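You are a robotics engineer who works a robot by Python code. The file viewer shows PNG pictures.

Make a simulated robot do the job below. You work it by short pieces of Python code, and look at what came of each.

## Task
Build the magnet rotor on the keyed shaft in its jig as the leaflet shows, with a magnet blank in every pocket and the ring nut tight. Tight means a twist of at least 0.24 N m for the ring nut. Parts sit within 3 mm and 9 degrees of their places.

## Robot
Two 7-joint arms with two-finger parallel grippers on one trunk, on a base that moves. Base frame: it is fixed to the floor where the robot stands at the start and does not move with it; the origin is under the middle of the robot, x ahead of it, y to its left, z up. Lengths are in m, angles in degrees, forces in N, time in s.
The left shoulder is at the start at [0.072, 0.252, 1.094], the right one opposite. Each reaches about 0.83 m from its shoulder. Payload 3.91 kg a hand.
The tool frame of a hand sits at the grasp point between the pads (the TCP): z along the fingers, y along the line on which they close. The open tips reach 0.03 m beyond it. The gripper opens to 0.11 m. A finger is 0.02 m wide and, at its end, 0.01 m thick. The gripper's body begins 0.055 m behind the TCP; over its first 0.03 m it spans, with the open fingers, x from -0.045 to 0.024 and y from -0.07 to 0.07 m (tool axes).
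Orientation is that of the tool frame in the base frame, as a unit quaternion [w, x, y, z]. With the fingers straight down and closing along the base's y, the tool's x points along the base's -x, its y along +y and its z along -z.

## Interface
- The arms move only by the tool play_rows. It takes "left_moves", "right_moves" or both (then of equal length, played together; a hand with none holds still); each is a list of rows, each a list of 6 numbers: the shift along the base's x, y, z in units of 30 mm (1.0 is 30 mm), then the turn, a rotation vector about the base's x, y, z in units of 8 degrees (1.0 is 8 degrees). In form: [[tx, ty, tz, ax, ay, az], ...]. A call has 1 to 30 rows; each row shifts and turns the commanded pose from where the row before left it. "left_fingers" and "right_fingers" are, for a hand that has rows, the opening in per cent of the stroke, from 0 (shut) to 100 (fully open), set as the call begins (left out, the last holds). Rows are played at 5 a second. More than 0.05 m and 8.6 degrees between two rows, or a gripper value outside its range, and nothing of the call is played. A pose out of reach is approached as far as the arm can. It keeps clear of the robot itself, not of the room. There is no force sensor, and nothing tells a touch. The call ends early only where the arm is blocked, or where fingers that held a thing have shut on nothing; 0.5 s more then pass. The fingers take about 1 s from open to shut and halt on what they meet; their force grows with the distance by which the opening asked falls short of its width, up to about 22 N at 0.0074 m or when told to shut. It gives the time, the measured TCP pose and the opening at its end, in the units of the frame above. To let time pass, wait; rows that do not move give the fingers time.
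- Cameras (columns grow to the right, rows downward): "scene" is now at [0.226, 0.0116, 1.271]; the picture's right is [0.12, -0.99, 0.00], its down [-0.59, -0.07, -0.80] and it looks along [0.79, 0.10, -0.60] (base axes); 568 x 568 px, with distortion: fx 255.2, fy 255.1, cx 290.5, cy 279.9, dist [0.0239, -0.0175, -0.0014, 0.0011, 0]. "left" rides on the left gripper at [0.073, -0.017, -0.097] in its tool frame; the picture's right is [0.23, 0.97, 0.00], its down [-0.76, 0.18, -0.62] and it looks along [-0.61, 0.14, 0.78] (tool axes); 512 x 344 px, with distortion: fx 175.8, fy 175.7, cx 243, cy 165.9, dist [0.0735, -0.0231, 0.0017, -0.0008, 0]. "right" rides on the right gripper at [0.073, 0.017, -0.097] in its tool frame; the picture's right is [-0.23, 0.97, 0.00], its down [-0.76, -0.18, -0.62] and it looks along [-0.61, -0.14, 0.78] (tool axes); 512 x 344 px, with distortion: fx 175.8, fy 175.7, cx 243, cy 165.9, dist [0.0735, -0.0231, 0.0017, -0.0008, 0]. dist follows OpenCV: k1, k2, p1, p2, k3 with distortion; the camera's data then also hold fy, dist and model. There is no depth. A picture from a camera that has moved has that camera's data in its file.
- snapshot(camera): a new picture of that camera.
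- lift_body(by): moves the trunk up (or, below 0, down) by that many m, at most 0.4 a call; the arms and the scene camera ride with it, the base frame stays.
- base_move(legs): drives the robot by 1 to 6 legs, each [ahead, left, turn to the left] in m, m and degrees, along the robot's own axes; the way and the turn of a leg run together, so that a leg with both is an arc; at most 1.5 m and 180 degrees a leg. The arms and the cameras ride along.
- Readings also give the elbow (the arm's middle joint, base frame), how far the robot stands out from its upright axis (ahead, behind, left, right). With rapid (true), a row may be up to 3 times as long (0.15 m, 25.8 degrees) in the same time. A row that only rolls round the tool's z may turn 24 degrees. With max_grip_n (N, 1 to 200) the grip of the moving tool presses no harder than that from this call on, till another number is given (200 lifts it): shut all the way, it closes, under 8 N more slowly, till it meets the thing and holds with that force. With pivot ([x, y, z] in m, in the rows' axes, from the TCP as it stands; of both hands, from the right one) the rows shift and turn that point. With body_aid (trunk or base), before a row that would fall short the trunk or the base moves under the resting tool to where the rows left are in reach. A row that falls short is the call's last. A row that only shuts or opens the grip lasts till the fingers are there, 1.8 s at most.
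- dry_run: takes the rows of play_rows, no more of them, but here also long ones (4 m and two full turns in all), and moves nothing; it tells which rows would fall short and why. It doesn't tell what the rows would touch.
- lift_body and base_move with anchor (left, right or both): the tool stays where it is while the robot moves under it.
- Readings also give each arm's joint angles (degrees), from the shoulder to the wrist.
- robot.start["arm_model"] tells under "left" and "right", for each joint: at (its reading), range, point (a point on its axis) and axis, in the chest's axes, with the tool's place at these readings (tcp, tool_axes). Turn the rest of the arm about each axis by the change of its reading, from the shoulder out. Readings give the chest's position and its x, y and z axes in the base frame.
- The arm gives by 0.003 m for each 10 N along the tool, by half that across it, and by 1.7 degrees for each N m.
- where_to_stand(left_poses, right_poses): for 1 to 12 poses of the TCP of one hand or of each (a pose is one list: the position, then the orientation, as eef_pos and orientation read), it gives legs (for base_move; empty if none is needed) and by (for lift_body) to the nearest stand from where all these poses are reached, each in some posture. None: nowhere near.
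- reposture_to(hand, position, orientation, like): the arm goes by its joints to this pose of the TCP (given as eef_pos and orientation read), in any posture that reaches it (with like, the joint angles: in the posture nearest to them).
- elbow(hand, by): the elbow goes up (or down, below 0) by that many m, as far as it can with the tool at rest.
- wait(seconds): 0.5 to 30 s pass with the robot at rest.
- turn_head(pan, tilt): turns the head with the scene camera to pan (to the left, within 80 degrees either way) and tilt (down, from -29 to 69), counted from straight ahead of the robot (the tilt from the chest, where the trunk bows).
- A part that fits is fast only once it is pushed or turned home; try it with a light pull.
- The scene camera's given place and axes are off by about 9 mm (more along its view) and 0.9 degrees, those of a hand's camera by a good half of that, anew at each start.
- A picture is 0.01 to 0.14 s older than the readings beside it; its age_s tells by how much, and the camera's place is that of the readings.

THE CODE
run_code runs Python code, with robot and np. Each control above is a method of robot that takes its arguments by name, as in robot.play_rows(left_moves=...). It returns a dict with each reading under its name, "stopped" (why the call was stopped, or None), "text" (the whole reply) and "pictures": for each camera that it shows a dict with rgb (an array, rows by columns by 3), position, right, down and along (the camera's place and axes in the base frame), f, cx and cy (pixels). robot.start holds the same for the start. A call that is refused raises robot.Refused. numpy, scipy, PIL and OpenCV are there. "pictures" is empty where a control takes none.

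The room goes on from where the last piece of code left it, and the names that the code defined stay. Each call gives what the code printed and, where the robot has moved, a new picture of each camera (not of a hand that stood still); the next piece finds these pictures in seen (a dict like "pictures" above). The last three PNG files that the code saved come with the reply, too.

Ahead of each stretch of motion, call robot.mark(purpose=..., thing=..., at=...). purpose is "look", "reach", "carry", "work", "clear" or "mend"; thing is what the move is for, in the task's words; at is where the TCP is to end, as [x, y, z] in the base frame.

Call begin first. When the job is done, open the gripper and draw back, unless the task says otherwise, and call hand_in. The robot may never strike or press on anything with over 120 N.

Request:
begin()

```text
The code runs in /workdir/runs/start0.
t: 0.0
left_eef_pos: [0.4888, 0.1655, 1.0576]
left_orientation: [0.001, 0.001, 1.0, 0.0]
left_finger_gap: 0.11
left_joint angles: [131.0, 36.3, -77.5, 101.4, -77.2, 106.5, -112.0]
left_elbow: [0.3524, 0.4228, 1.1537]
right_eef_pos: [0.3836, -0.1987, 1.1209]
right_orientation: [0.0, 0.001, 1.0, 0.0]
right_finger_gap: 0.11
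right_joint angles: [6.7, 140.7, 51.0, 117.7, -43.1, 81.2, -123.2]
right_elbow: [0.1934, -0.4441, 1.3334]
trunk travel left (down, up): [-0.358, 0.156]
robot x, y, heading: [0.0034, 0.0002, -0.2]
stands out: [0.536, 0.304, 0.496, 0.522]
chest position: [0.0545, 0.0001, 1.1043]
chest axes: [[0.8642, 0.0, -0.5031], [0.0, 1.0, 0.0], [0.5031, 0.0, 0.8642]]
head pan, tilt: [6.8, 36.8]
at 0 s; pictures: scene, right, left
```

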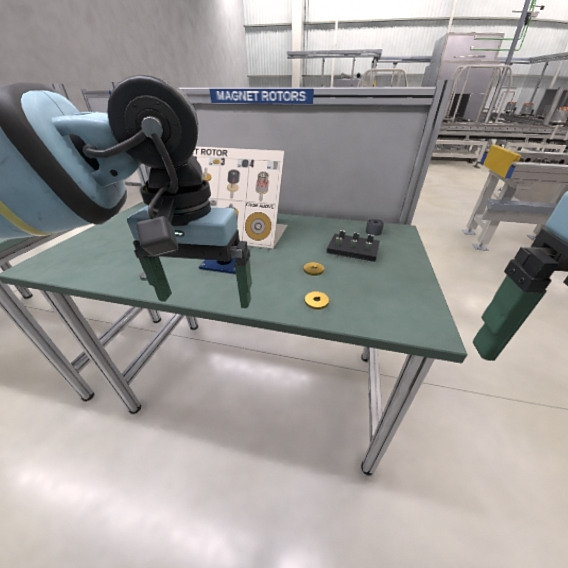

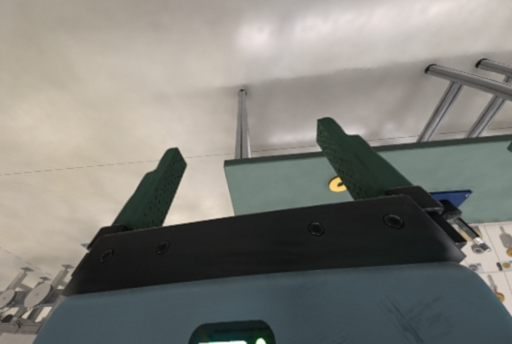

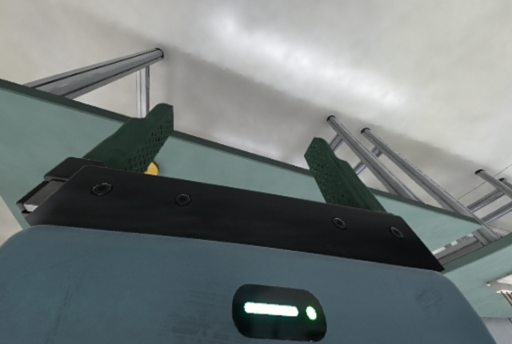

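```python
from PIL import Image
import cv2, json
s=robot.start
for k,v in s.items():
    if k not in('pictures','text'): print(k,v)
for c,p in s['pictures'].items():
    print(c,{k:v for k,v in p.items() if k!='rgb'})
def crop(p,box,sc=4,name='c.png'):
    im=Image.fromarray(p['rgb']).crop(box)
    im=im.resize((im.width*sc,im.height*sc),Image.BICUBIC); im.save(name)
crop(s['pictures']['scene'],(170,130,410,330),5,'a.png')
```

```text
stopped None
t 0.0
left_eef_pos [0.4888, 0.1655, 1.0576]
left_orientation [0.001, 0.001, 1.0, 0.0]
left_finger_gap 0.11
left_joint angles [131.0, 36.3, -77.5, 101.4, -77.2, 106.5, -112.0]
left_elbow [0.3524, 0.4228, 1.1537]
right_eef_pos [0.3836, -0.1987, 1.1209]
right_orientation [0.0, 0.001, 1.0, 0.0]
right_finger_gap 0.11
right_joint angles [6.7, 140.7, 51.0, 117.7, -43.1, 81.2, -123.2]
right_elbow [0.1934, -0.4441, 1.3334]
trunk travel left (down, up) [-0.358, 0.156]
robot x, y, heading [0.0034, 0.0002, -0.2]
stands out [0.536, 0.304, 0.496, 0.522]
chest position [0.0545, 0.0001, 1.1043]
chest axes [[0.8642, 0.0, -0.5031], [0.0, 1.0, 0.0], [0.5031, 0.0, 0.8642]]
head pan, tilt [6.8, 36.8]
arm_model {'left': {'at': [131.02, 36.26, -77.47, 101.41, -77.25, 106.54, -111.97], 'range': [[-66.0, 170.0], [-23.0, 147.0], [-147.0, 147.0], [2.0, 144.0], [-164.0, 164.0], [-115.0, 115.0], [-172.0, 172.0]], 'point': [[0.02, 0.182, 0.0], [0.02, 0.252, 0.0], [0.0807, 0.3111, 0.0528], [0.2313, 0.4252, 0.1924], [0.2673, 0.3506, 0.2531], [0.3022, 0.165, 0.3424], [0.3299, 0.165, 0.2949]], 'axis': [[0.0, -1.0, 0.0], [-0.6563, 0.0, 0.7545], [-0.6084, -0.5915, -0.5291], [0.7374, -0.1749, -0.6524], [-0.1671, 0.8886, -0.4272], [0.801, 0.375, 0.4666], [-0.5034, 0.0002, 0.864]], 'slides': [False, False, False, False, False, False, False], 'tcp': [0.3979, 0.1649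, 0.1782], 'tool_axes': [[-0.864, -0.0009, -0.5034], [-0.0006, 1.0, -0.0006], [0.5034, -0.0002, -0.864]]}, 'right': {'at': [6.73, 140.7, 50.95, 117.72, -43.14, 81.17, -123.21], 'range': [[-66.0, 170.0], [-23.0, 147.0], [-147.0, 147.0], [2.0, 144.0], [-164.0, 164.0], [-115.0, 115.0], [-172.0, 172.0]], 'point': [[0.02, -0.182, 0.0], [0.02, -0.252, 0.0], [0.0109, -0.3152, 0.0767], [0.0069, -0.4448, 0.2726], [0.066, -0.372, 0.3147], [0.1798, -0.1993, 0.344], [0.2075, -0.1993, 0.2965]], 'axis': [[0.0, -1.0, 0.0], [-0.9931, 0.0, -0.1172], [-0.0907, -0.6334, 0.7685], [-0.818, 0.4875, 0.3053], [0.545, 0.8266, 0.1404], [-0.7226, 0.548, -0.4213], [0.5038, 0.0002, -0.8638]], 'slides': [False, False, False, False, False, False, False], 'tcp': [0.2755, -0.1992, 0.1799], 'tool_axes': [[-0.8638, 0.0003, -0.5038], [0.0002, 1.0, 0.0004], [0.5038, 0.0002, -0.8638]]}}
scene {'position': array([0.226 , 0.0116, 1.271 ]), 'right': array([ 0.1189, -0.9929,  0.    ]), 'down': array([-0.595 , -0.0712, -0.8006]), 'along': array([ 0.7949,  0.0952, -0.5992]), 'f': 255.2, 'cx': 290.5, 'cy': 279.9, 'fy': 255.1, 'dist': array([ 0.0239, -0.0175, -0.0014,  0.0011,  0.    ]), 'model': 'radial', 'age_s': 0.123}
right {'position': array([ 0.3107, -0.1832,  1.2178]), 'right': array([ 0.2285,  0.9736, -0.0016]), 'down': array([ 0.7614, -0.1777,  0.6234]), 'along': array([ 0.6066, -0.1437, -0.7819]), 'f': 175.8, 'cx': 243.0, 'cy': 165.9, 'fy': 175.7, 'dist': array([ 0.0735, -0.0231,  0.0017, -0.0008,  0.    ]), 'model': 'radial', 'age_s': 0.137}
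left {'position': array([0.4147, 0.1477, 1.1552]), 'right': array([-0.2287,  0.9735, -0.0012]), 'down': array([0.7604, 0.1795, 0.6242]), 'along': array([ 0.6079,  0.1419, -0.7813]), 'f': 175.8, 'cx': 243.0, 'cy': 165.9, 'fy': 175.7, 'dist': array([ 0.0735, -0.0231,  0.0017, -0.0008,  0.    ]), 'model': 'radial', 'age_s': 0.121}
at 0 s; pictures: a.png
```

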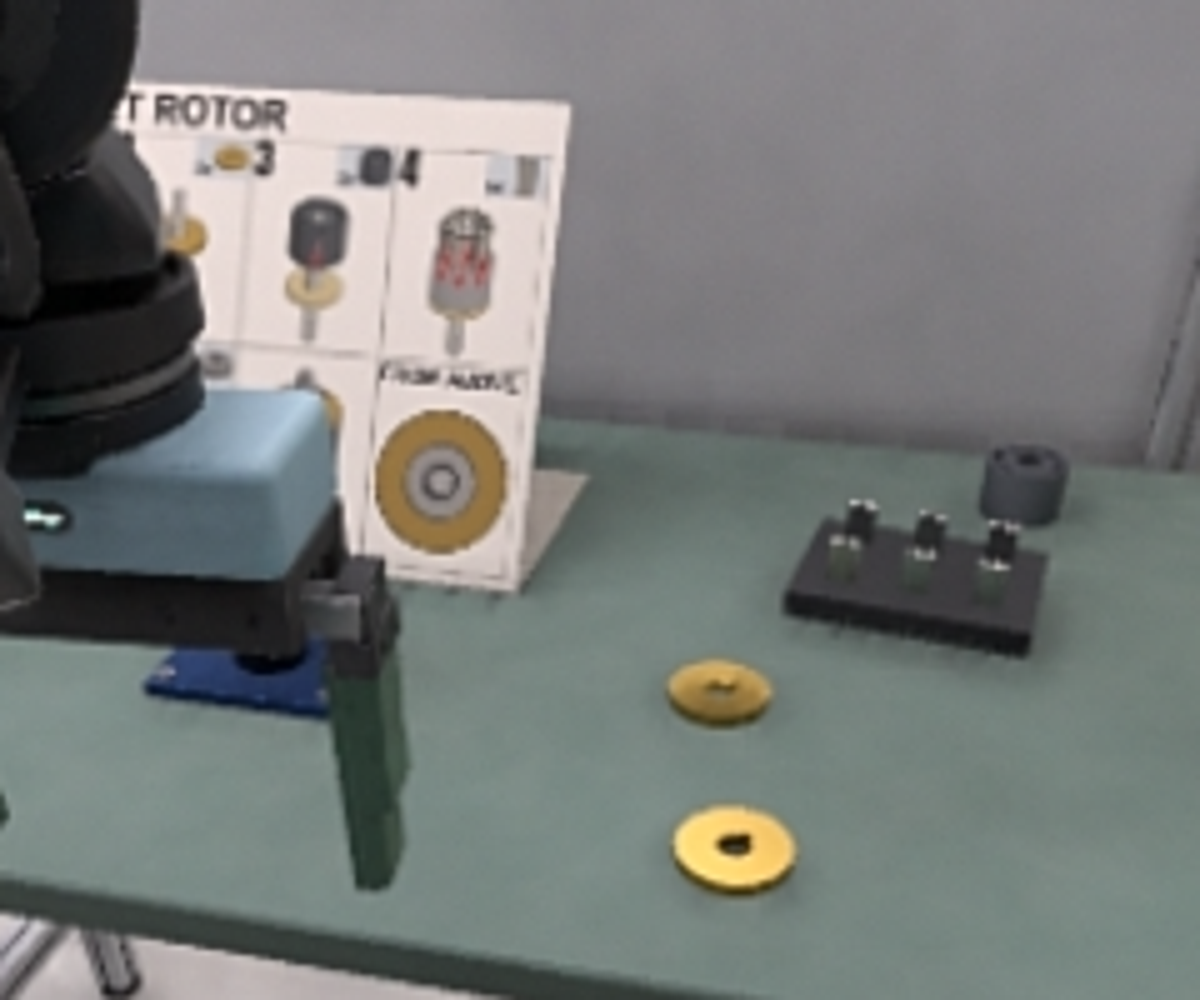

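```python
from scipy.spatial.transform import Rotation as Rot
def Kmat(p): return np.array([[p['f'],0,p['cx']],[0,p.get('fy',p['f']),p['cy']],[0,0,1.]])
def Rcam(p): return np.array([p['right'],p['down'],p['along']]).T
def ray(p,uv):
    n=cv2.undistortPointsIter(np.array([[uv]],float),Kmat(p),np.array(p['dist'],float),None,None,(3,100,1e-9))[0,0]
    d=Rcam(p)@np.array([n[0],n[1],1.]); return np.array(p['position']),d/np.linalg.norm(d)
def onz(p,uv,z):
    o,d=ray(p,uv); return o+d*(z-o[2])/d[2]
def tri(obs):
    A=np.zeros((3,3));b=np.zeros(3);rs=[ray(p,uv) for p,uv in obs]
    for o,d in rs:
        M=np.eye(3)-np.outer(d,d);A+=M;b+=M@o
    X=np.linalg.solve(A,b)
    return X,[np.linalg.norm(np.cross(X-o,d)) for o,d in rs]
def proj(p,X):
    X=np.atleast_2d(np.array(X,float)); Xc=(X-p['position'])@Rcam(p)
    uv,_=cv2.projectPoints(Xc,np.zeros(3),np.zeros(3),Kmat(p),np.array(p['dist'],float)); return uv[:,0]
np.set_printoptions(precision=4,suppress=True)
P=s['pictures']
print(tri([(P['scene'],(466,355)),(P['right'],(224.5,165))]))
print(tri([(P['scene'],(317,299)),(P['right'],(341,184))]))
crop(P['right'],(200,100,512,344),4,'a.png')
crop(P['left'],(0,60,256,260),4,'b.png')
crop(P['scene'],(0,180,280,380),4,'c.png')
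```

```text
(array([ 0.5919, -0.3023,  0.8364]), [np.float64(1.1229670013859226e-05), np.float64(1.1229670013694386e-05)])
(array([0.7153, 0.0033, 0.8527]), [np.float64(0.0034165175207320903), np.float64(0.0034165175207322355)])
at 0 s; pictures: a.png, b.png, c.png
```

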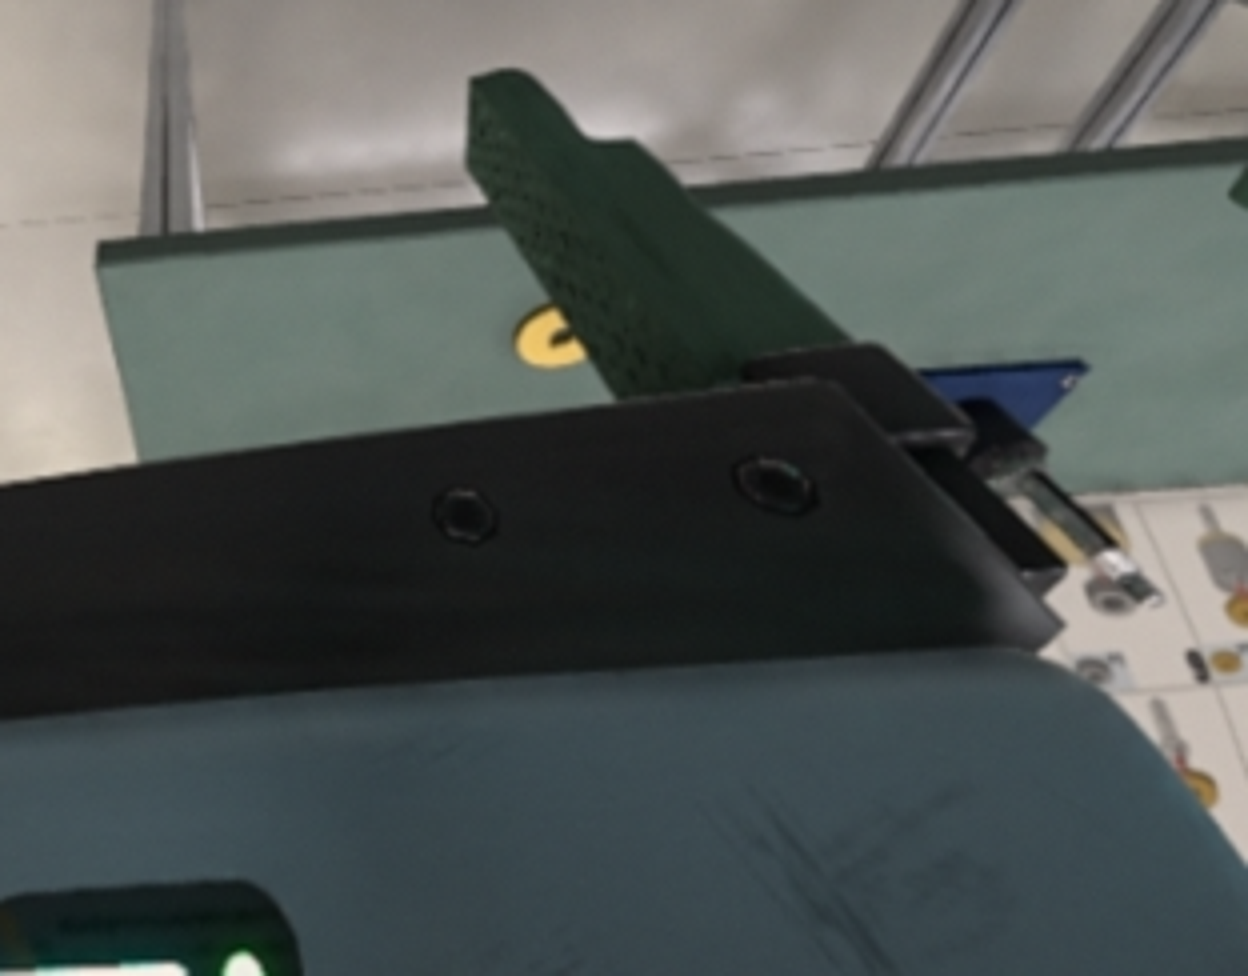

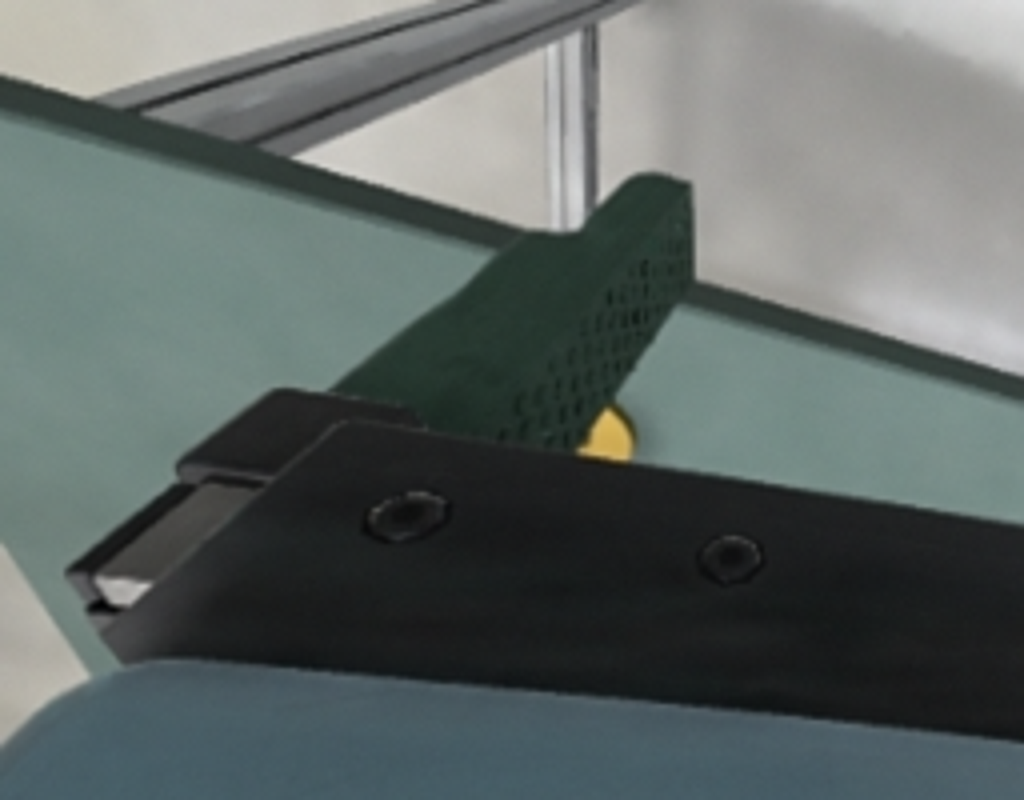

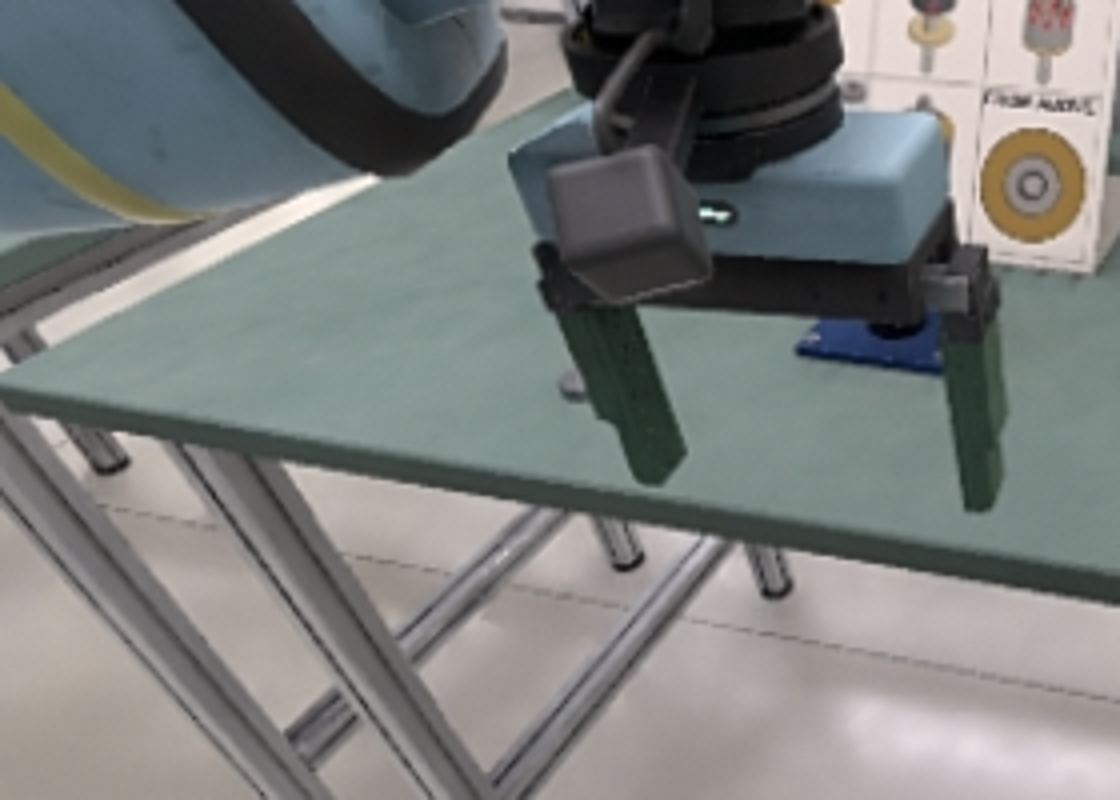

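```python
for n,uv,z in [('discA',(317,299),.845),('discB',(314,268),.845),('core',(374.5,231),.84),('tray fl',(327,252),.84),('tray fr',(376,261),.84),('jig fl',(199,268),.84),('jig c',(224,261),.85),('nut',(145,277),.845),('leaflet r',(273,248),.84),('tab r',(466,355),.84),('tab l',(0,275),.84),('tab br',(415,226),.84)]:
    print(n,onz(P['scene'],uv,z))
print([m for m in dir(robot) if not m.startswith('_')])
print(s['text'])
```

```text
discA [0.7189 0.0031 0.845 ]
discB [0.858 0.017 0.845]
core [ 1.1403 -0.1973  0.84  ]
tray fl [ 0.9644 -0.0211  0.84  ]
tray fr [ 0.9268 -0.1726  0.84  ]
jig fl [0.824  0.3596 0.84  ]
jig c [0.8558 0.2914 0.85  ]
nut [0.7554 0.4876 0.845 ]
leaflet r [0.9695 0.1602 0.84  ]
tab r [ 0.5889 -0.2997  0.84  ]
tab l [0.7191 0.9168 0.84  ]
tab br [ 1.2019 -0.3586  0.84  ]
['Refused', 'start']
t: 0.0
left_eef_pos: [0.4888, 0.1655, 1.0576]
left_orientation: [0.001, 0.001, 1.0, 0.0]
left_finger_gap: 0.11
left_joint angles: [131.0, 36.3, -77.5, 101.4, -77.2, 106.5, -112.0]
left_elbow: [0.3524, 0.4228, 1.1537]
right_eef_pos: [0.3836, -0.1987, 1.1209]
right_orientation: [0.0, 0.001, 1.0, 0.0]
right_finger_gap: 0.11
right_joint angles: [6.7, 140.7, 51.0, 117.7, -43.1, 81.2, -123.2]
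right_elbow: [0.1934, -0.4441, 1.3334]
trunk travel left (down, up): [-0.358, 0.156]
robot x, y, heading: [0.0034, 0.0002, -0.2]
stands out: [0.536, 0.304, 0.496, 0.522]
chest position: [0.0545, 0.0001, 1.1043]
chest axes: [[0.8642, 0.0, -0.5031], [0.0, 1.0, 0.0], [0.5031, 0.0, 0.8642]]
head pan, tilt: [6.8, 36.8]
at 0 s; pictures: none, as the robot has not moved
```

```python
def Rdown(yaw=0,tilt=0):
    # yaw about base z; 
    return Rot.from_euler('z',yaw,degrees=True)*Rot.from_euler('y',180+tilt,degrees=True)
def q_of(R):
    x,y,z,w=R.as_quat(); return [float(w),float(x),float(y),float(z)]
def R_of(q): return Rot.from_quat([q[1],q[2],q[3],q[0]])
def pose(p,yaw=0,tilt=0): return [float(a) for a in p]+q_of(Rdown(yaw,tilt))
rp=[pose((0.72,0,0.87)),pose((0.86,0.02,0.87)),pose((1.14,-0.2,0.88)),pose((1.0,-0.1,0.9)),pose((0.856,0.29,1.08),30),pose((0.856,0.29,0.92),30)]
lp=[pose((0.755,0.49,0.87)),pose((0.856,0.29,1.05))]
print(robot.where_to_stand(left_poses=lp,right_poses=rp))
print(robot.where_to_stand(left_poses=lp,right_poses=rp[:2]+rp[3:]))
```

```text
{'stopped': None, 'text': 'legs: [[0.45, 0.0, 0.0], [0.0, 0.0, 30.0]]\nby: 0.1', 'legs': [[0.45, 0.0, 0.0], [0.0, 0.0, 30.0]], 'by': 0.1, 'pictures': {}}
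{'stopped': None, 'text': 'legs: [[0.45, 0.225, 0.0]]\nby: 0.1', 'legs': [[0.45, 0.225, 0.0]], 'by': 0.1, 'pictures': {}}
at 0 s; pictures: scene
```

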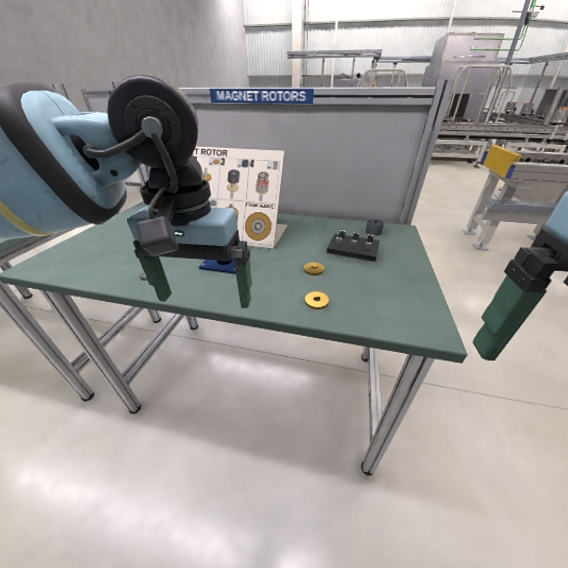

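```python
ST=dict(s)
LOG=[]
def upd(r):
    for k,v in r.items():
        if k not in('pictures',): ST[k]=v
    return r
def cur(h): return np.array(ST[h+'_eef_pos']),R_of(ST[h+'_orientation'])
CMD={h:cur(h) for h in('left','right')}
def mkrows(p0,R0,wps,step=0.03,astep=7.5):
    rows=[]
    for w in wps:
        p1=np.array(w[0],float);R1=w[1] if w[1] is not None else R0
        st=w[2] if len(w)>2 else step
        d=p1-p0;rv=(R1*R0.inv()).as_rotvec(degrees=True)
        n=max(1,int(np.ceil(np.linalg.norm(d)/st-1e-9)),int(np.ceil(np.linalg.norm(rv)/astep-1e-9)))
        rows+=[list(map(float,np.r_[d/n/0.03,rv/n/8]))]*n
        p0,R0=p1,R1
    return rows,p0,R0
def show(r,h=None):
    print('t',r.get('t'),'stopped',r.get('stopped'))
    for hh in ([h] if h else ['left','right']):
        p,R=cur(hh); e=(R*Rdown().inv()).as_euler('ZYX',degrees=True)
        print(' ',hh,p,'ypr',e.round(2),'gap',ST[hh+'_finger_gap'],'q',ST[hh+'_joint angles'])
def go(h,wps,fingers=None,step=0.03,astep=7.5,dry=False,**kw):
    p0,R0=CMD[h]
    rows,p1,R1=mkrows(p0,R0,wps,step,astep)
    if dry:
        print(len(rows),robot.dry_run(**{h+'_moves':rows})['text']);return
    assert len(rows)<=30,len(rows)
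    a={h+'_moves':rows}
    if fingers is not None:a[h+'_fingers']=fingers
    r=upd(robot.play_rows(**a,**kw)); CMD[h]=(p1,R1)
    show(r,h)
    if r['stopped']: print(r['text']); CMD[h]=cur(h)
    LOG.append(r)
    return r
go('left',[((0.33,0.40,1.08),Rdown(0))],dry=True)
robot.mark(purpose='reach',thing='ring nut',at=[0.33,0.40,1.08])
r=go('left',[((0.33,0.40,1.08),Rdown(0))])
print(r['text'],r['pictures'].keys())
```

```text
10 every row is in reach
t 2.8 stopped None
  left [0.3309 0.3992 1.0813] ypr [-0.11 -0.11  0.  ] gap 0.11 q [152.4, 84.4, -87.5, 125.8, -65.6, 115.3, -132.9]
t: 2.8
left_eef_pos: [0.3309, 0.3992, 1.0813]
left_orientation: [0.001, 0.001, 1.0, 0.0]
left_finger_gap: 0.11
left_joint angles: [152.4, 84.4, -87.5, 125.8, -65.6, 115.3, -132.9]
left_elbow: [0.1265, 0.58, 1.129]
right_eef_pos: [0.3839, -0.1989, 1.1208]
right_orientation: [0.0, 0.001, 1.0, 0.0]
right_finger_gap: 0.11
right_joint angles: [6.9, 140.8, 50.8, 117.7, -43.0, 81.1, -123.3]
right_elbow: [0.1959, -0.4451, 1.3352]
left joints allow a turn about the tool's z of: [40.0, -300.0]
trunk travel left (down, up): [-0.358, 0.156]
robot x, y, heading: [0.0034, 0.0002, -0.2]
stands out: [0.435, 0.304, 0.648, 0.522]
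chest position: [0.0548, 0.0, 1.1042]
chest axes: [[0.864, 0.0, -0.5035], [0.0, 1.0, 0.0001], [0.5035, -0.0001, 0.864]]
head pan, tilt: [6.8, 36.8] dict_keys([])
at 3 s; pictures: scene, left
```

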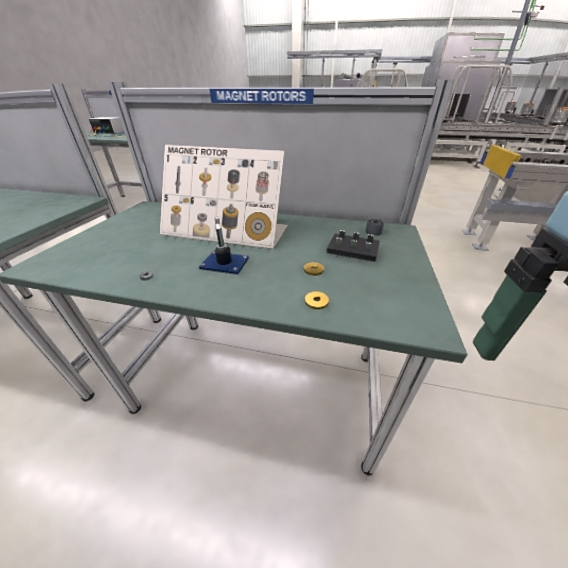

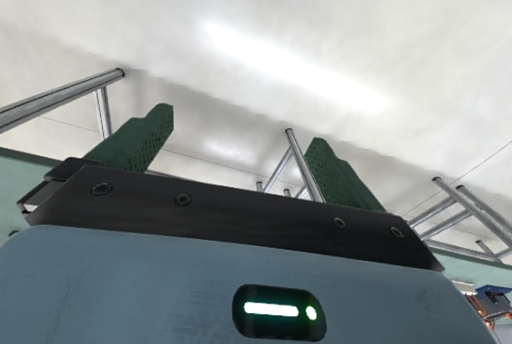

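```python
S0=seen['scene']
crop(S0,(150,135,300,285),7,'a.png')
print(robot.where_to_stand(left_poses=lp,right_poses=[rp[0],rp[1],rp[3],rp[4],rp[5]])['text'])
print(robot.where_to_stand(right_poses=[rp[2]])['text'])
print(robot.where_to_stand(right_poses=[rp[2],rp[4],rp[5]])['text'])
print(robot.where_to_stand(right_poses=[rp[0]])['text'])
print(robot.where_to_stand(right_poses=[rp[3],rp[4],rp[5]])['text'])
```

```text
legs: [[0.45, 0.225, 0.0]]
by: 0.1
legs: [[0.45, 0.0, 0.0], [0.0, 0.0, 30.0]]
by: 0.0
legs: [[0.45, 0.075, 0.0], [0.0, 0.0, 30.0]]
by: 0.0
legs: [[0.15, 0.15, 0.0]]
by: 0.0
legs: [[0.45, 0.225, 0.0]]
by: 0.0
at 3 s; pictures: scene, a.png
```

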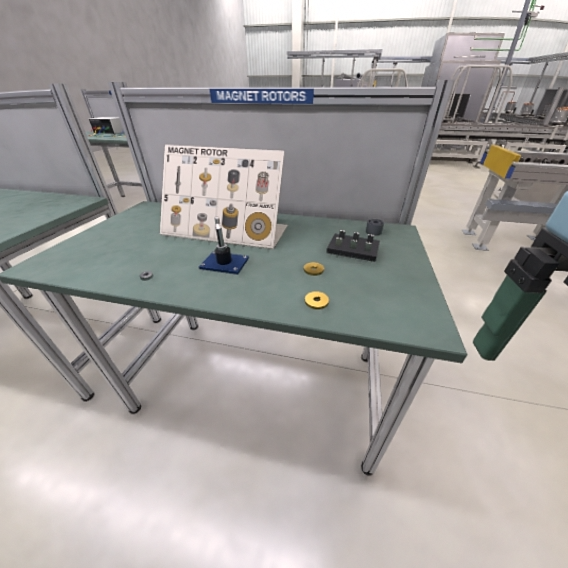

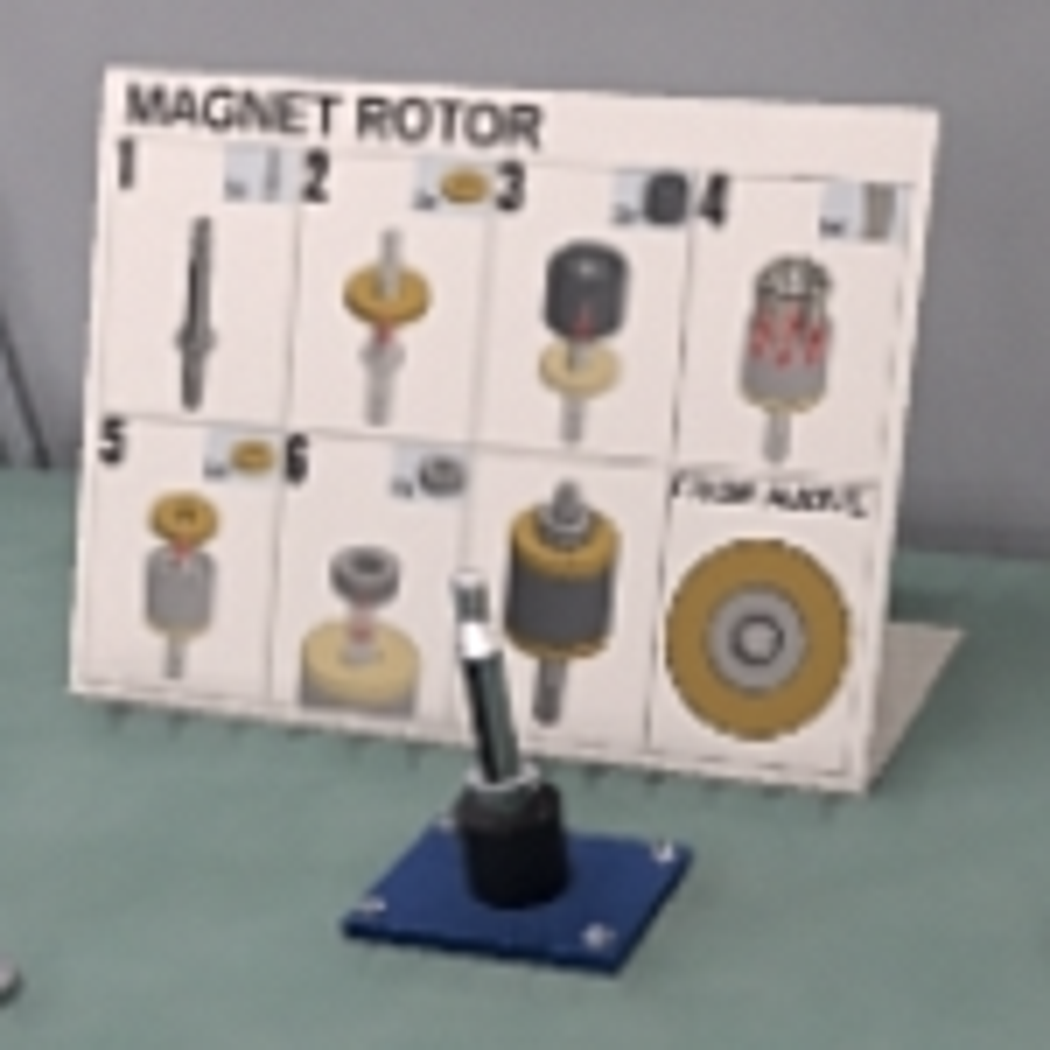

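```python
from scipy.optimize import least_squares
AM=s['arm_model']
def fk_chest(h,q):
    m=AM[h];R=np.eye(3);t=np.zeros(3);pts=[]
    for i in range(7):
        a=np.array(m['axis'][i]);a=a/np.linalg.norm(a);pt=np.array(m['point'][i])
        pts.append(R@pt+t)
        Ri=cv2.Rodrigues(a*np.radians(q[i]-m['at'][i]))[0]
        t=R@(pt-Ri@pt)+t;R=R@Ri
    return R@np.array(m['tcp'])+t,R@np.array(m['tool_axes']).T,pts
def chest(): return np.array(ST['chest position']),np.array(ST['chest axes']).T
def fk(h,q,ch=None):
    c,C=ch or chest();p,R,pts=fk_chest(h,q);return C@p+c,C@R,[C@x+c for x in pts]
print(fk('left',ST['left_joint angles'])[:2])
def ik(h,p,R,q0,ch=None,marg=4):
    rg=np.array(AM[h]['range']);lo=rg[:,0]+marg;hi=rg[:,1]-marg;q0=np.clip(q0,lo+.1,hi-.1);Rm=R.as_matrix()
    def f(q):
        pp,RR,_=fk(h,q,ch);return np.r_[(pp-p)*1000,np.degrees(cv2.Rodrigues(RR@Rm.T)[0].ravel())*3,(q-q0)*0.005]
    o=least_squares(f,q0,bounds=(lo,hi),max_nfev=60);return o.x,np.linalg.norm(o.fun[:6])
def chest_at(x,y,hd):
    c,C=np.array([0.051,0,1.1043]),np.array(s['chest axes']).T;Z=Rot.from_euler('z',hd,degrees=True).as_matrix()
    return Z@c+np.array([x,y,0]),Z@C
for st in [(0.44,0.075,15),(0.45,0.12,12)]:
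    ch=chest_at(*st);print(st)
    for h,n,p,yaw in [('left','dA',(0.72,0,0.87),0),('left','dB',(0.86,0.02,0.87),0),('left','jig',(0.856,0.29,1.03),0),('left','jig',(0.856,0.29,.92),0),('left','nut',(0.755,0.49,.87),0),
       ('right','dA',(0.72,0,0.87),40),('right','dB',(0.86,0.02,0.87),30),('right','core',(1.14,-0.2,0.88),0),('right','tray',(1.0,-0.1,0.9),0),('right','jig',(0.856,0.29,1.05),60),('right','jig',(0.856,0.29,.93),60)]:
        q,e=ik(h,np.array(p),Rdown(yaw),np.array(s[h+'_joint angles']),ch);print(' ',h,n,q.round(0),round(e,2))
```

```text
(array([0.3298, 0.3994, 1.0813]), array([[-1.    , -0.0008,  0.0012],
       [-0.0008,  1.    , -0.001 ],
       [-0.0012, -0.001 , -1.    ]]))
(0.44, 0.075, 15)
  left dA [113. -15. -92. 105. -96.  91. -75.] 0.0
  left dB [ 116.  -13.  -92.   81.  -94.   89. -101.] 0.0
  left jig [ 132.   29.  -83.  105.  -76.  100. -117.] 0.0
  left jig [ 119.   31.  -86.  110.  -90.   93. -116.] 0.0
  left nut [ 112.   70.  -87.  125.  -95.   88. -140.] 0.0
  right dA [ -62.  143.   83.  140.  -87.   87. -102.] 42.06
  right dB [ -35.  143.   56.  128.  -85.   64. -111.] 0.0
  right core [ -33.  142.   27.   65.  -47.   63. -161.] 0.0
  right tray [ -18.  138.   30.  106.  -65.   57. -125.] 0.0
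  right jig [ -43.  143.   90.  120.  -78.   55. -141.] 162.72
  right jig [ -61.  143.   90.  121.  -96.   54. -139.] 160.27
(0.45, 0.12, 12)
  left dA [ 109.  -19.  -90.  101. -100.   94.  -73.] 5.56
  left dB [116. -17. -92.  78. -94.  89. -97.] 0.0
  left jig [ 130.   27.  -79.  109.  -77.  102. -108.] 0.0
  left jig [ 121.   29.  -88.  113.  -89.   92. -107.] 0.0
  left nut [ 111.   71.  -86.  133.  -96.   88. -130.] 0.0
  right dA [ -47.  143.   67.  140.  -81.   76. -110.] 57.27
  right dB [ -28.  143.   46.  131.  -84.   57. -116.] 0.0
  right core [ -34.  142.   28.   63.  -47.   64. -166.] 0.0
  right tray [ -17.  135.   29.  107.  -66.   58. -129.] 0.0
  right jig [ -42.  143.   90.  122.  -75.   58. -142.] 146.17
  right jig [ -61.  143.   90.  124.  -94.   58. -140.] 143.83
at 3 s; pictures: none, as the robot has not moved
```

```python
rng=np.random.default_rng(0)
def ikall(h,p,R,ch=None,n=25):
    rg=np.array(AM[h]['range']);out=[]
    for i in range(n):
        q,e=ik(h,np.array(p),R,rng.uniform(rg[:,0],rg[:,1]),ch)
        if e<0.5: out.append((np.min(np.minimum(q-rg[:,0],rg[:,1]-q)),q))
    out.sort(key=lambda a:-a[0]);return out
ch=chest_at(0.44,0.075,15)
for h,n,p,yaw in [('right','dB',(0.86,0.02,0.87),30),('right','core',(1.14,-0.2,0.88),0),('right','tray',(1.0,-0.1,0.9),0),('right','jig',(0.856,0.29,1.05),60),('right','jig',(0.856,0.29,.93),60)]:
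    print(n)
    for m,q in ikall(h,p,Rdown(yaw),ch)[:4]: print('  ',round(m),q.round(0),fk(h,q,ch)[2][3])
```

```text
dB
   16 [ 111.   44.  -87.  128.  -97.   91. -112.] [ 0.8732 -0.2884  1.0556]
   16 [ 129.   43. -107.  128.  -91.   77. -111.] [ 0.8772 -0.2808  1.1274]
   15 [ 100.   43.  -74.  128. -101.  100. -113.] [ 0.8659 -0.2849  1.0119]
   9 [ 156.   29. -138.  128.  -78.   50. -114.] [ 0.8568 -0.2209  1.2529]
core
   35 [ 129.   50. -110.   65.  101.  -80.   28.] [ 0.8591 -0.3186  1.1183]
   31 [122.  51. -99.  65.  94. -84.  29.] [ 0.858  -0.3222  1.0986]
   26 [116.  51. -87.  65.  88. -89.  29.] [ 0.857  -0.323   1.0781]
   23 [111.  51. -79.  65.  83. -92.  29.] [ 0.8565 -0.322   1.0644]
tray
   27 [122.  59. -94. 106.  91. -88.  63.] [ 0.8324 -0.3591  1.1001]
   21 [113.  58. -81. 106.  87. -94.  63.] [ 0.832  -0.3584  1.0721]
   21 [ 111.   58.  -79.  106.  -94.   94. -117.] [ 0.832  -0.3581  1.0689]
   18 [ -28.  129.   47.  106.  -75.   68. -120.] [ 0.8306 -0.3354  1.1956]
jig
   19 [142.  -4. -92.  75. 112. -92.  34.] [ 0.8519 -0.0179  1.2175]
   18 [ 149.   -5. -100.   75.  -59.   86. -149.] [ 0.8375 -0.018   1.2462]
   18 [ 137.   -5.  -85.   75.  -74.   97. -144.] [ 0.8602 -0.015   1.1925]
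   17 [ 153.   -6. -106.   75.  -53.   82. -151.] [ 0.8248 -0.016   1.2651]
jig
   20 [128.  -3. -94.  81.  98. -86.  39.] [ 0.875  -0.0177  1.1352]
   19 [ 128.   -4.  -95.   81.  -81.   86. -141.] [ 0.8744 -0.0175  1.1388]
   19 [ 133.   -4. -101.   81.  105.  -81.   38.] [ 0.8692 -0.0156  1.1616]
   19 [ 134.   -4. -102.   81.  -74.   80. -142.] [ 0.8678 -0.0149  1.1664]
at 3 s; pictures: none, as the robot has not moved
```

```python
q,e=ik('right',np.array([0.42,-0.33,1.10]),Rdown(0),np.array([150,55,-100,110,105,-90,50.]));print(q,e)
robot.mark(purpose='reach',thing='rotor core',at=[0.42,-0.33,1.10])
try:
    r=upd(robot.reposture_to(hand='right',position=[0.42,-0.33,1.10],orientation=q_of(Rdown(0)),like=[float(a) for a in q]));print(r['text'])
except robot.Refused as ex: print('ref',ex)
```

```text
[ 161.2598   63.5751 -104.3053  112.3364  115.3842 -104.0991   49.6503] 0.00014728768116046697
t: 9.4
left_eef_pos: [0.3308, 0.3994, 1.0815]
left_orientation: [0.001, 0.0, 1.0, 0.0]
left_finger_gap: 0.11
left_joint angles: [149.8, 84.4, -84.9, 125.8, -65.7, 115.5, -132.8]
left_elbow: [0.123, 0.5812, 1.1269]
right_eef_pos: [0.4199, -0.3301, 1.1008]
right_orientation: [0.001, -0.004, 1.0, 0.002]
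right_finger_gap: 0.11
right_joint angles: [157.4, 64.0, -99.5, 112.2, 114.6, -105.7, 50.0]
right_elbow: [0.2127, -0.5363, 1.1924]
trunk travel left (down, up): [-0.358, 0.156]
robot x, y, heading: [0.0034, 0.0002, -0.2]
stands out: [0.472, 0.304, 0.648, 0.609]
chest position: [0.0545, 0.0002, 1.1045]
chest axes: [[0.8643, 0.0, -0.5029], [0.0, 1.0, 0.0], [0.5029, 0.0, 0.8643]]
head pan, tilt: [6.8, 36.8]
at 9 s; pictures: scene, right
```

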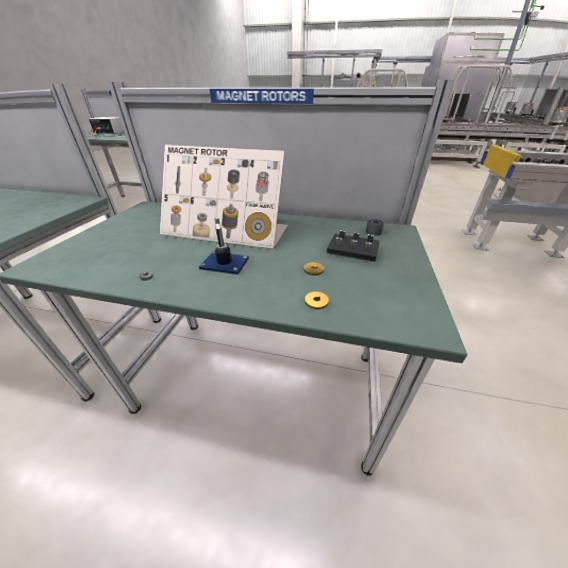

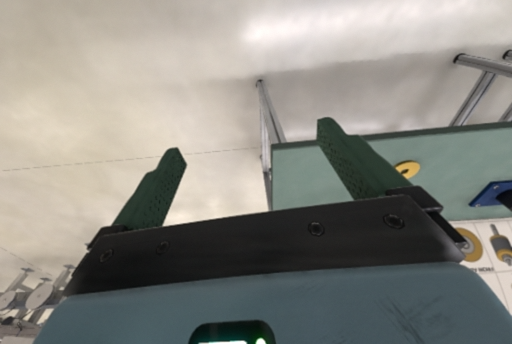

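```python
S1=seen['scene'];R1=seen['right']
robot.mark(purpose='reach',thing='bench with the rotor parts',at=[0.93,-0.13,1.10])
r=upd(robot.base_move(legs=[[0.445,0.022,15]]));print(r['text'])
r=upd(robot.turn_head(pan=0,tilt=55));print(r['stopped'])
CMD={h:cur(h) for h in('left','right')}
```

```text
t: 12.4
left_eef_pos: [0.6515, 0.5504, 1.0807]
left_orientation: [0.0, -0.129, 0.992, 0.0]
left_finger_gap: 0.11
left_joint angles: [149.8, 84.4, -84.9, 125.8, -65.7, 115.5, -132.8]
left_elbow: [0.406, 0.671, 1.1251]
right_eef_pos: [0.9253, -0.1343, 1.1008]
right_orientation: [-0.001, -0.131, 0.991, 0.002]
right_finger_gap: 0.11
right_joint angles: [157.3, 64.1, -99.5, 112.3, 114.6, -105.6, 50.1]
right_elbow: [0.7786, -0.3859, 1.1898]
trunk travel left (down, up): [-0.358, 0.156]
robot x, y, heading: [0.4344, 0.0775, 14.9]
stands out: [0.472, 0.304, 0.649, 0.609]
chest position: [0.4883, 0.0923, 1.1034]
chest axes: [[0.8355, 0.2207, -0.5032], [-0.2554, 0.9668, -0.0001], [0.4865, 0.1286, 0.8641]]
head pan, tilt: [6.8, 36.8]
None
at 14 s; pictures: scene, right, left
```

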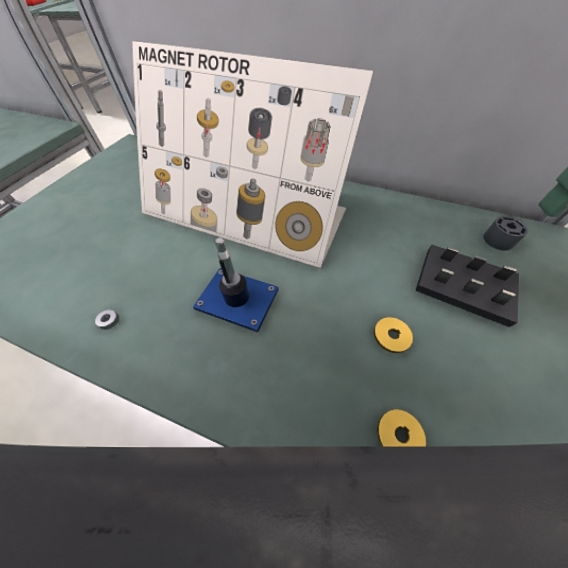

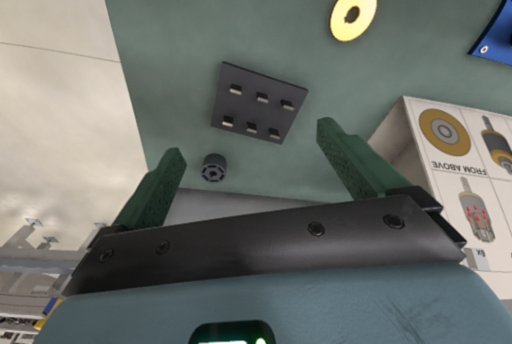

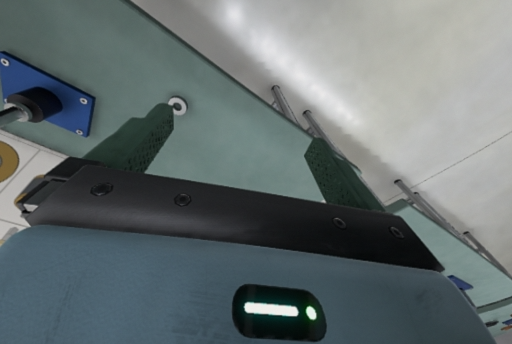

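```python
S2=seen['scene'];R2=seen['right'];L2=seen['left']
def crop(p,box,sc=4,name='c.png',gamma=1.0,grid=0,pts=None,lines=None,ret=False):
    from PIL import ImageDraw
    a=p['rgb'] if isinstance(p,dict) else p
    a=(255*(np.clip(a,0,255)/255.)**gamma).astype(np.uint8)
    im=Image.fromarray(a).crop(box)
    im=im.resize((im.width*sc,im.height*sc),Image.BICUBIC)
    d=ImageDraw.Draw(im)
    T=lambda u,v:((u-box[0]+.5)*sc,(v-box[1]+.5)*sc)
    if grid:
        for u in range((box[0]//grid+1)*grid,box[2],grid):
            x,_=T(u,0);d.line([(x,0),(x,8)],fill=(255,255,0));d.text((x+2,8),str(u),fill=(255,255,0))
            for v in range((box[1]//grid+1)*grid,box[3],grid):
                x,y=T(u,v);d.ellipse([x-1,y-1,x+1,y+1],fill=(0,255,255))
        for v in range((box[1]//grid+1)*grid,box[3],grid):
            _,y=T(0,v);d.line([(0,y),(8,y)],fill=(255,255,0));d.text((10,y-5),str(v),fill=(255,255,0))
    if pts is not None:
        for u,v in pts:
            x,y=T(u,v);d.ellipse([x-1.5,y-1.5,x+1.5,y+1.5],fill=(255,0,0))
    if lines is not None:
        for L in lines: d.line([T(u,v) for u,v in L],fill=(255,0,255))
    if ret: return im
    im.save(name)
crop(S2,(130,35,380,275),5,'a.png')
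crop(S2,(185,228,290,338),10,'b.png',0.8,10)
crop(S2,(360,305,440,450),8,'c.png',1,10)
print({k:v for k,v in S2.items() if k!='rgb'})
```

```text
{'position': array([0.6374, 0.1316, 1.243 ]), 'right': array([ 0.2543, -0.9671,  0.    ]), 'down': array([-0.7912, -0.208 , -0.5752]), 'along': array([ 0.5563,  0.1463, -0.818 ]), 'f': 255.2, 'cx': 290.5, 'cy': 279.9, 'fy': 255.1, 'dist': array([ 0.0239, -0.0175, -0.0014,  0.0011,  0.    ]), 'model': 'radial', 'age_s': 0.114}
at 14 s; pictures: a.png, b.png, c.png
```

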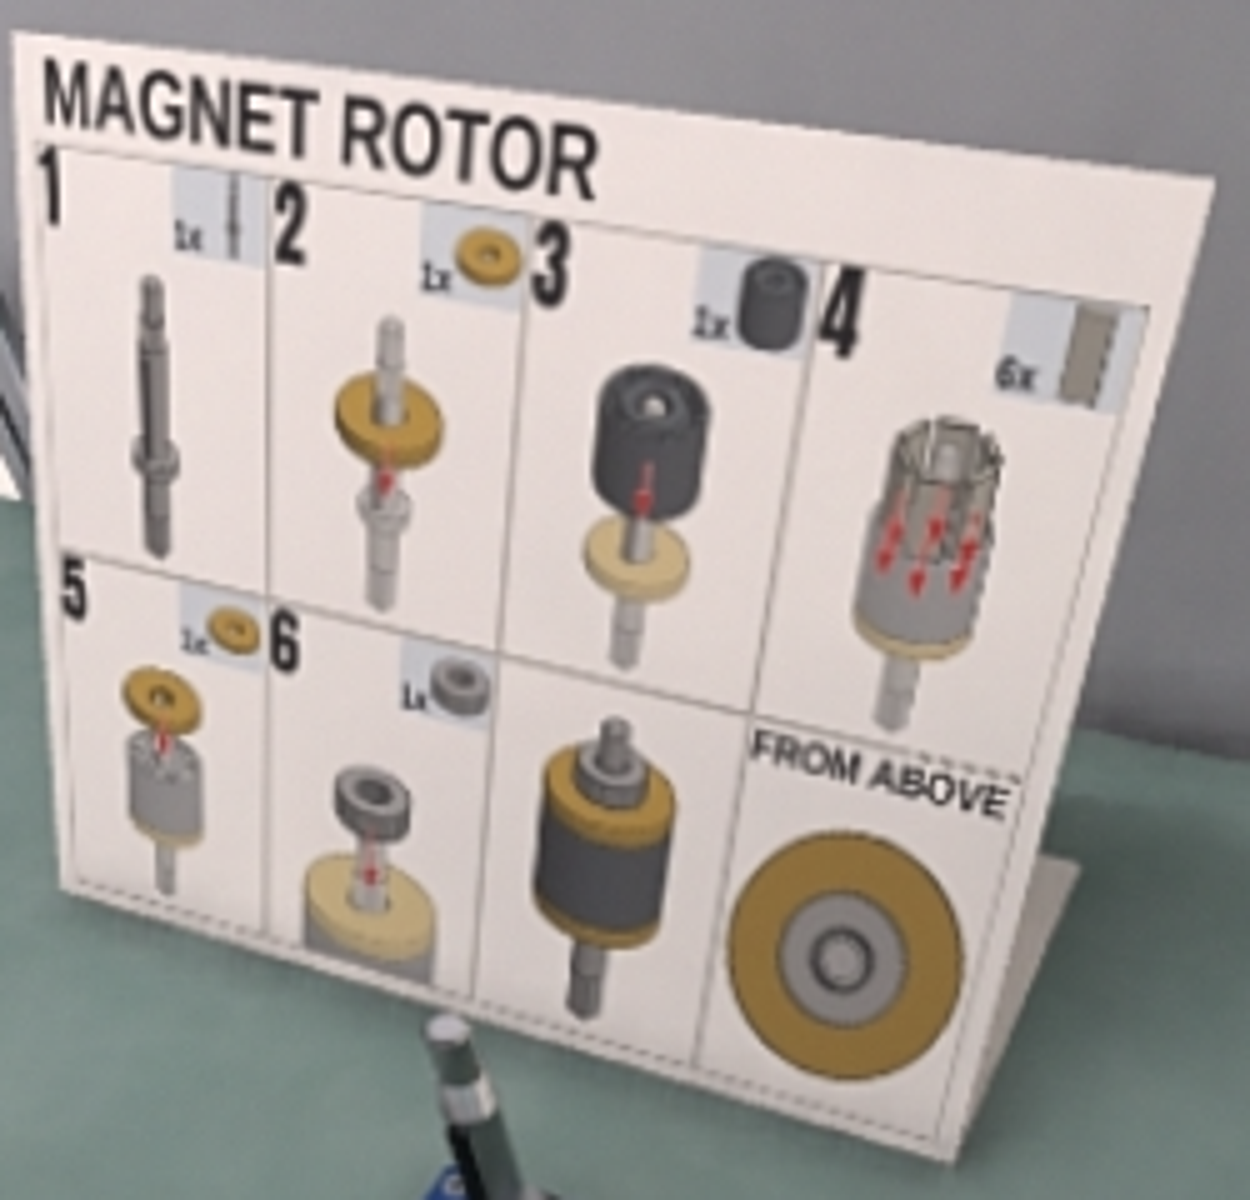

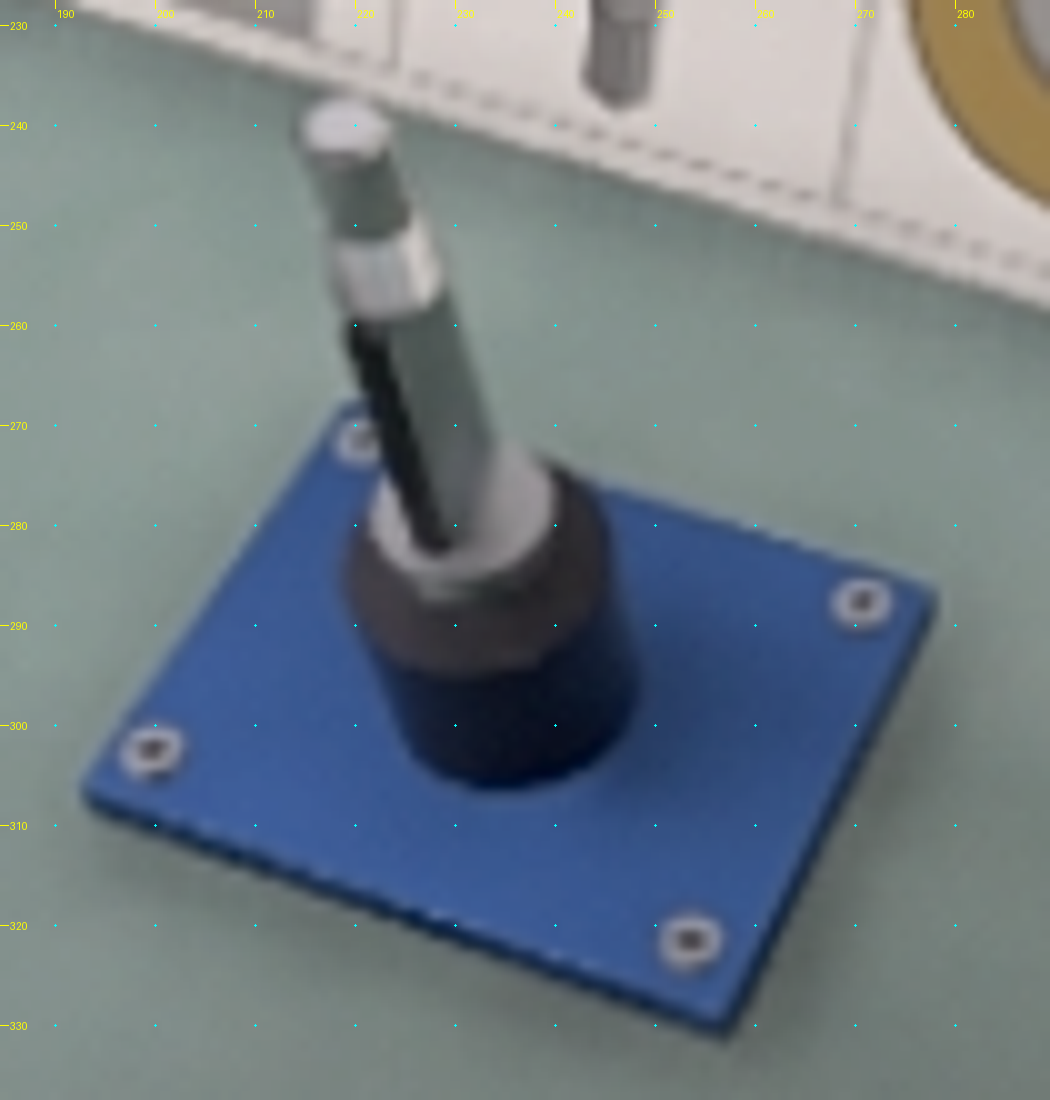

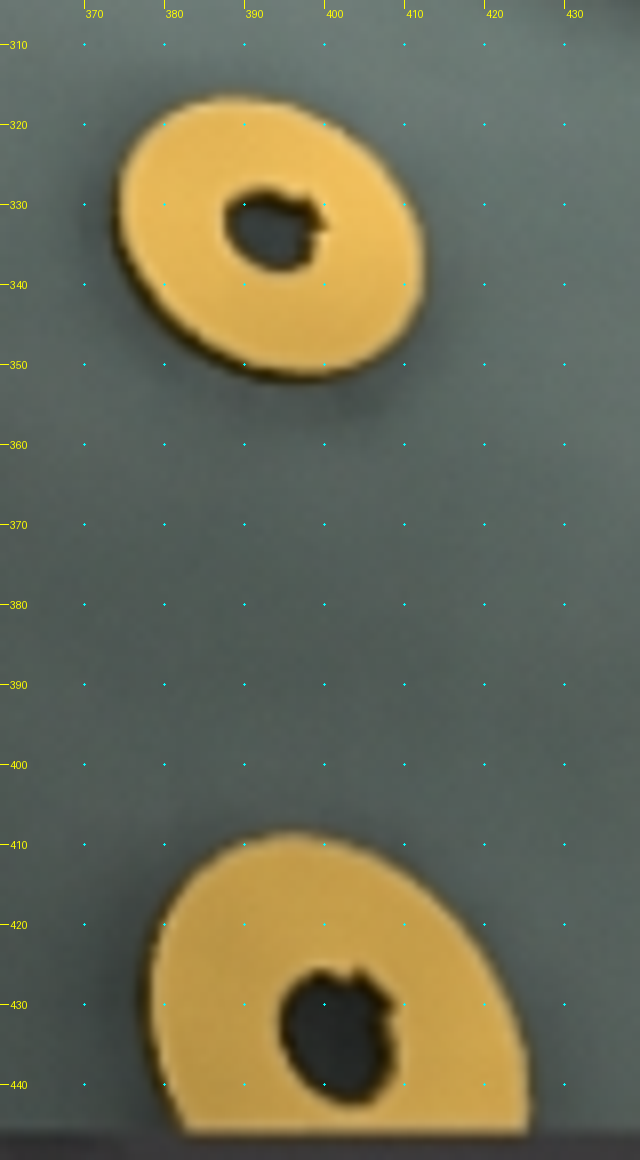

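```python
crop(R2,(190,52,320,192),8,'a.png',0.7,10)
crop(L2,(0,45,110,145),9,'b.png',0.7,10)
crop(S2,(410,205,535,330),9,'c.png',0.7,10)
```

```text
at 14 s; pictures: a.png, b.png, c.png
```

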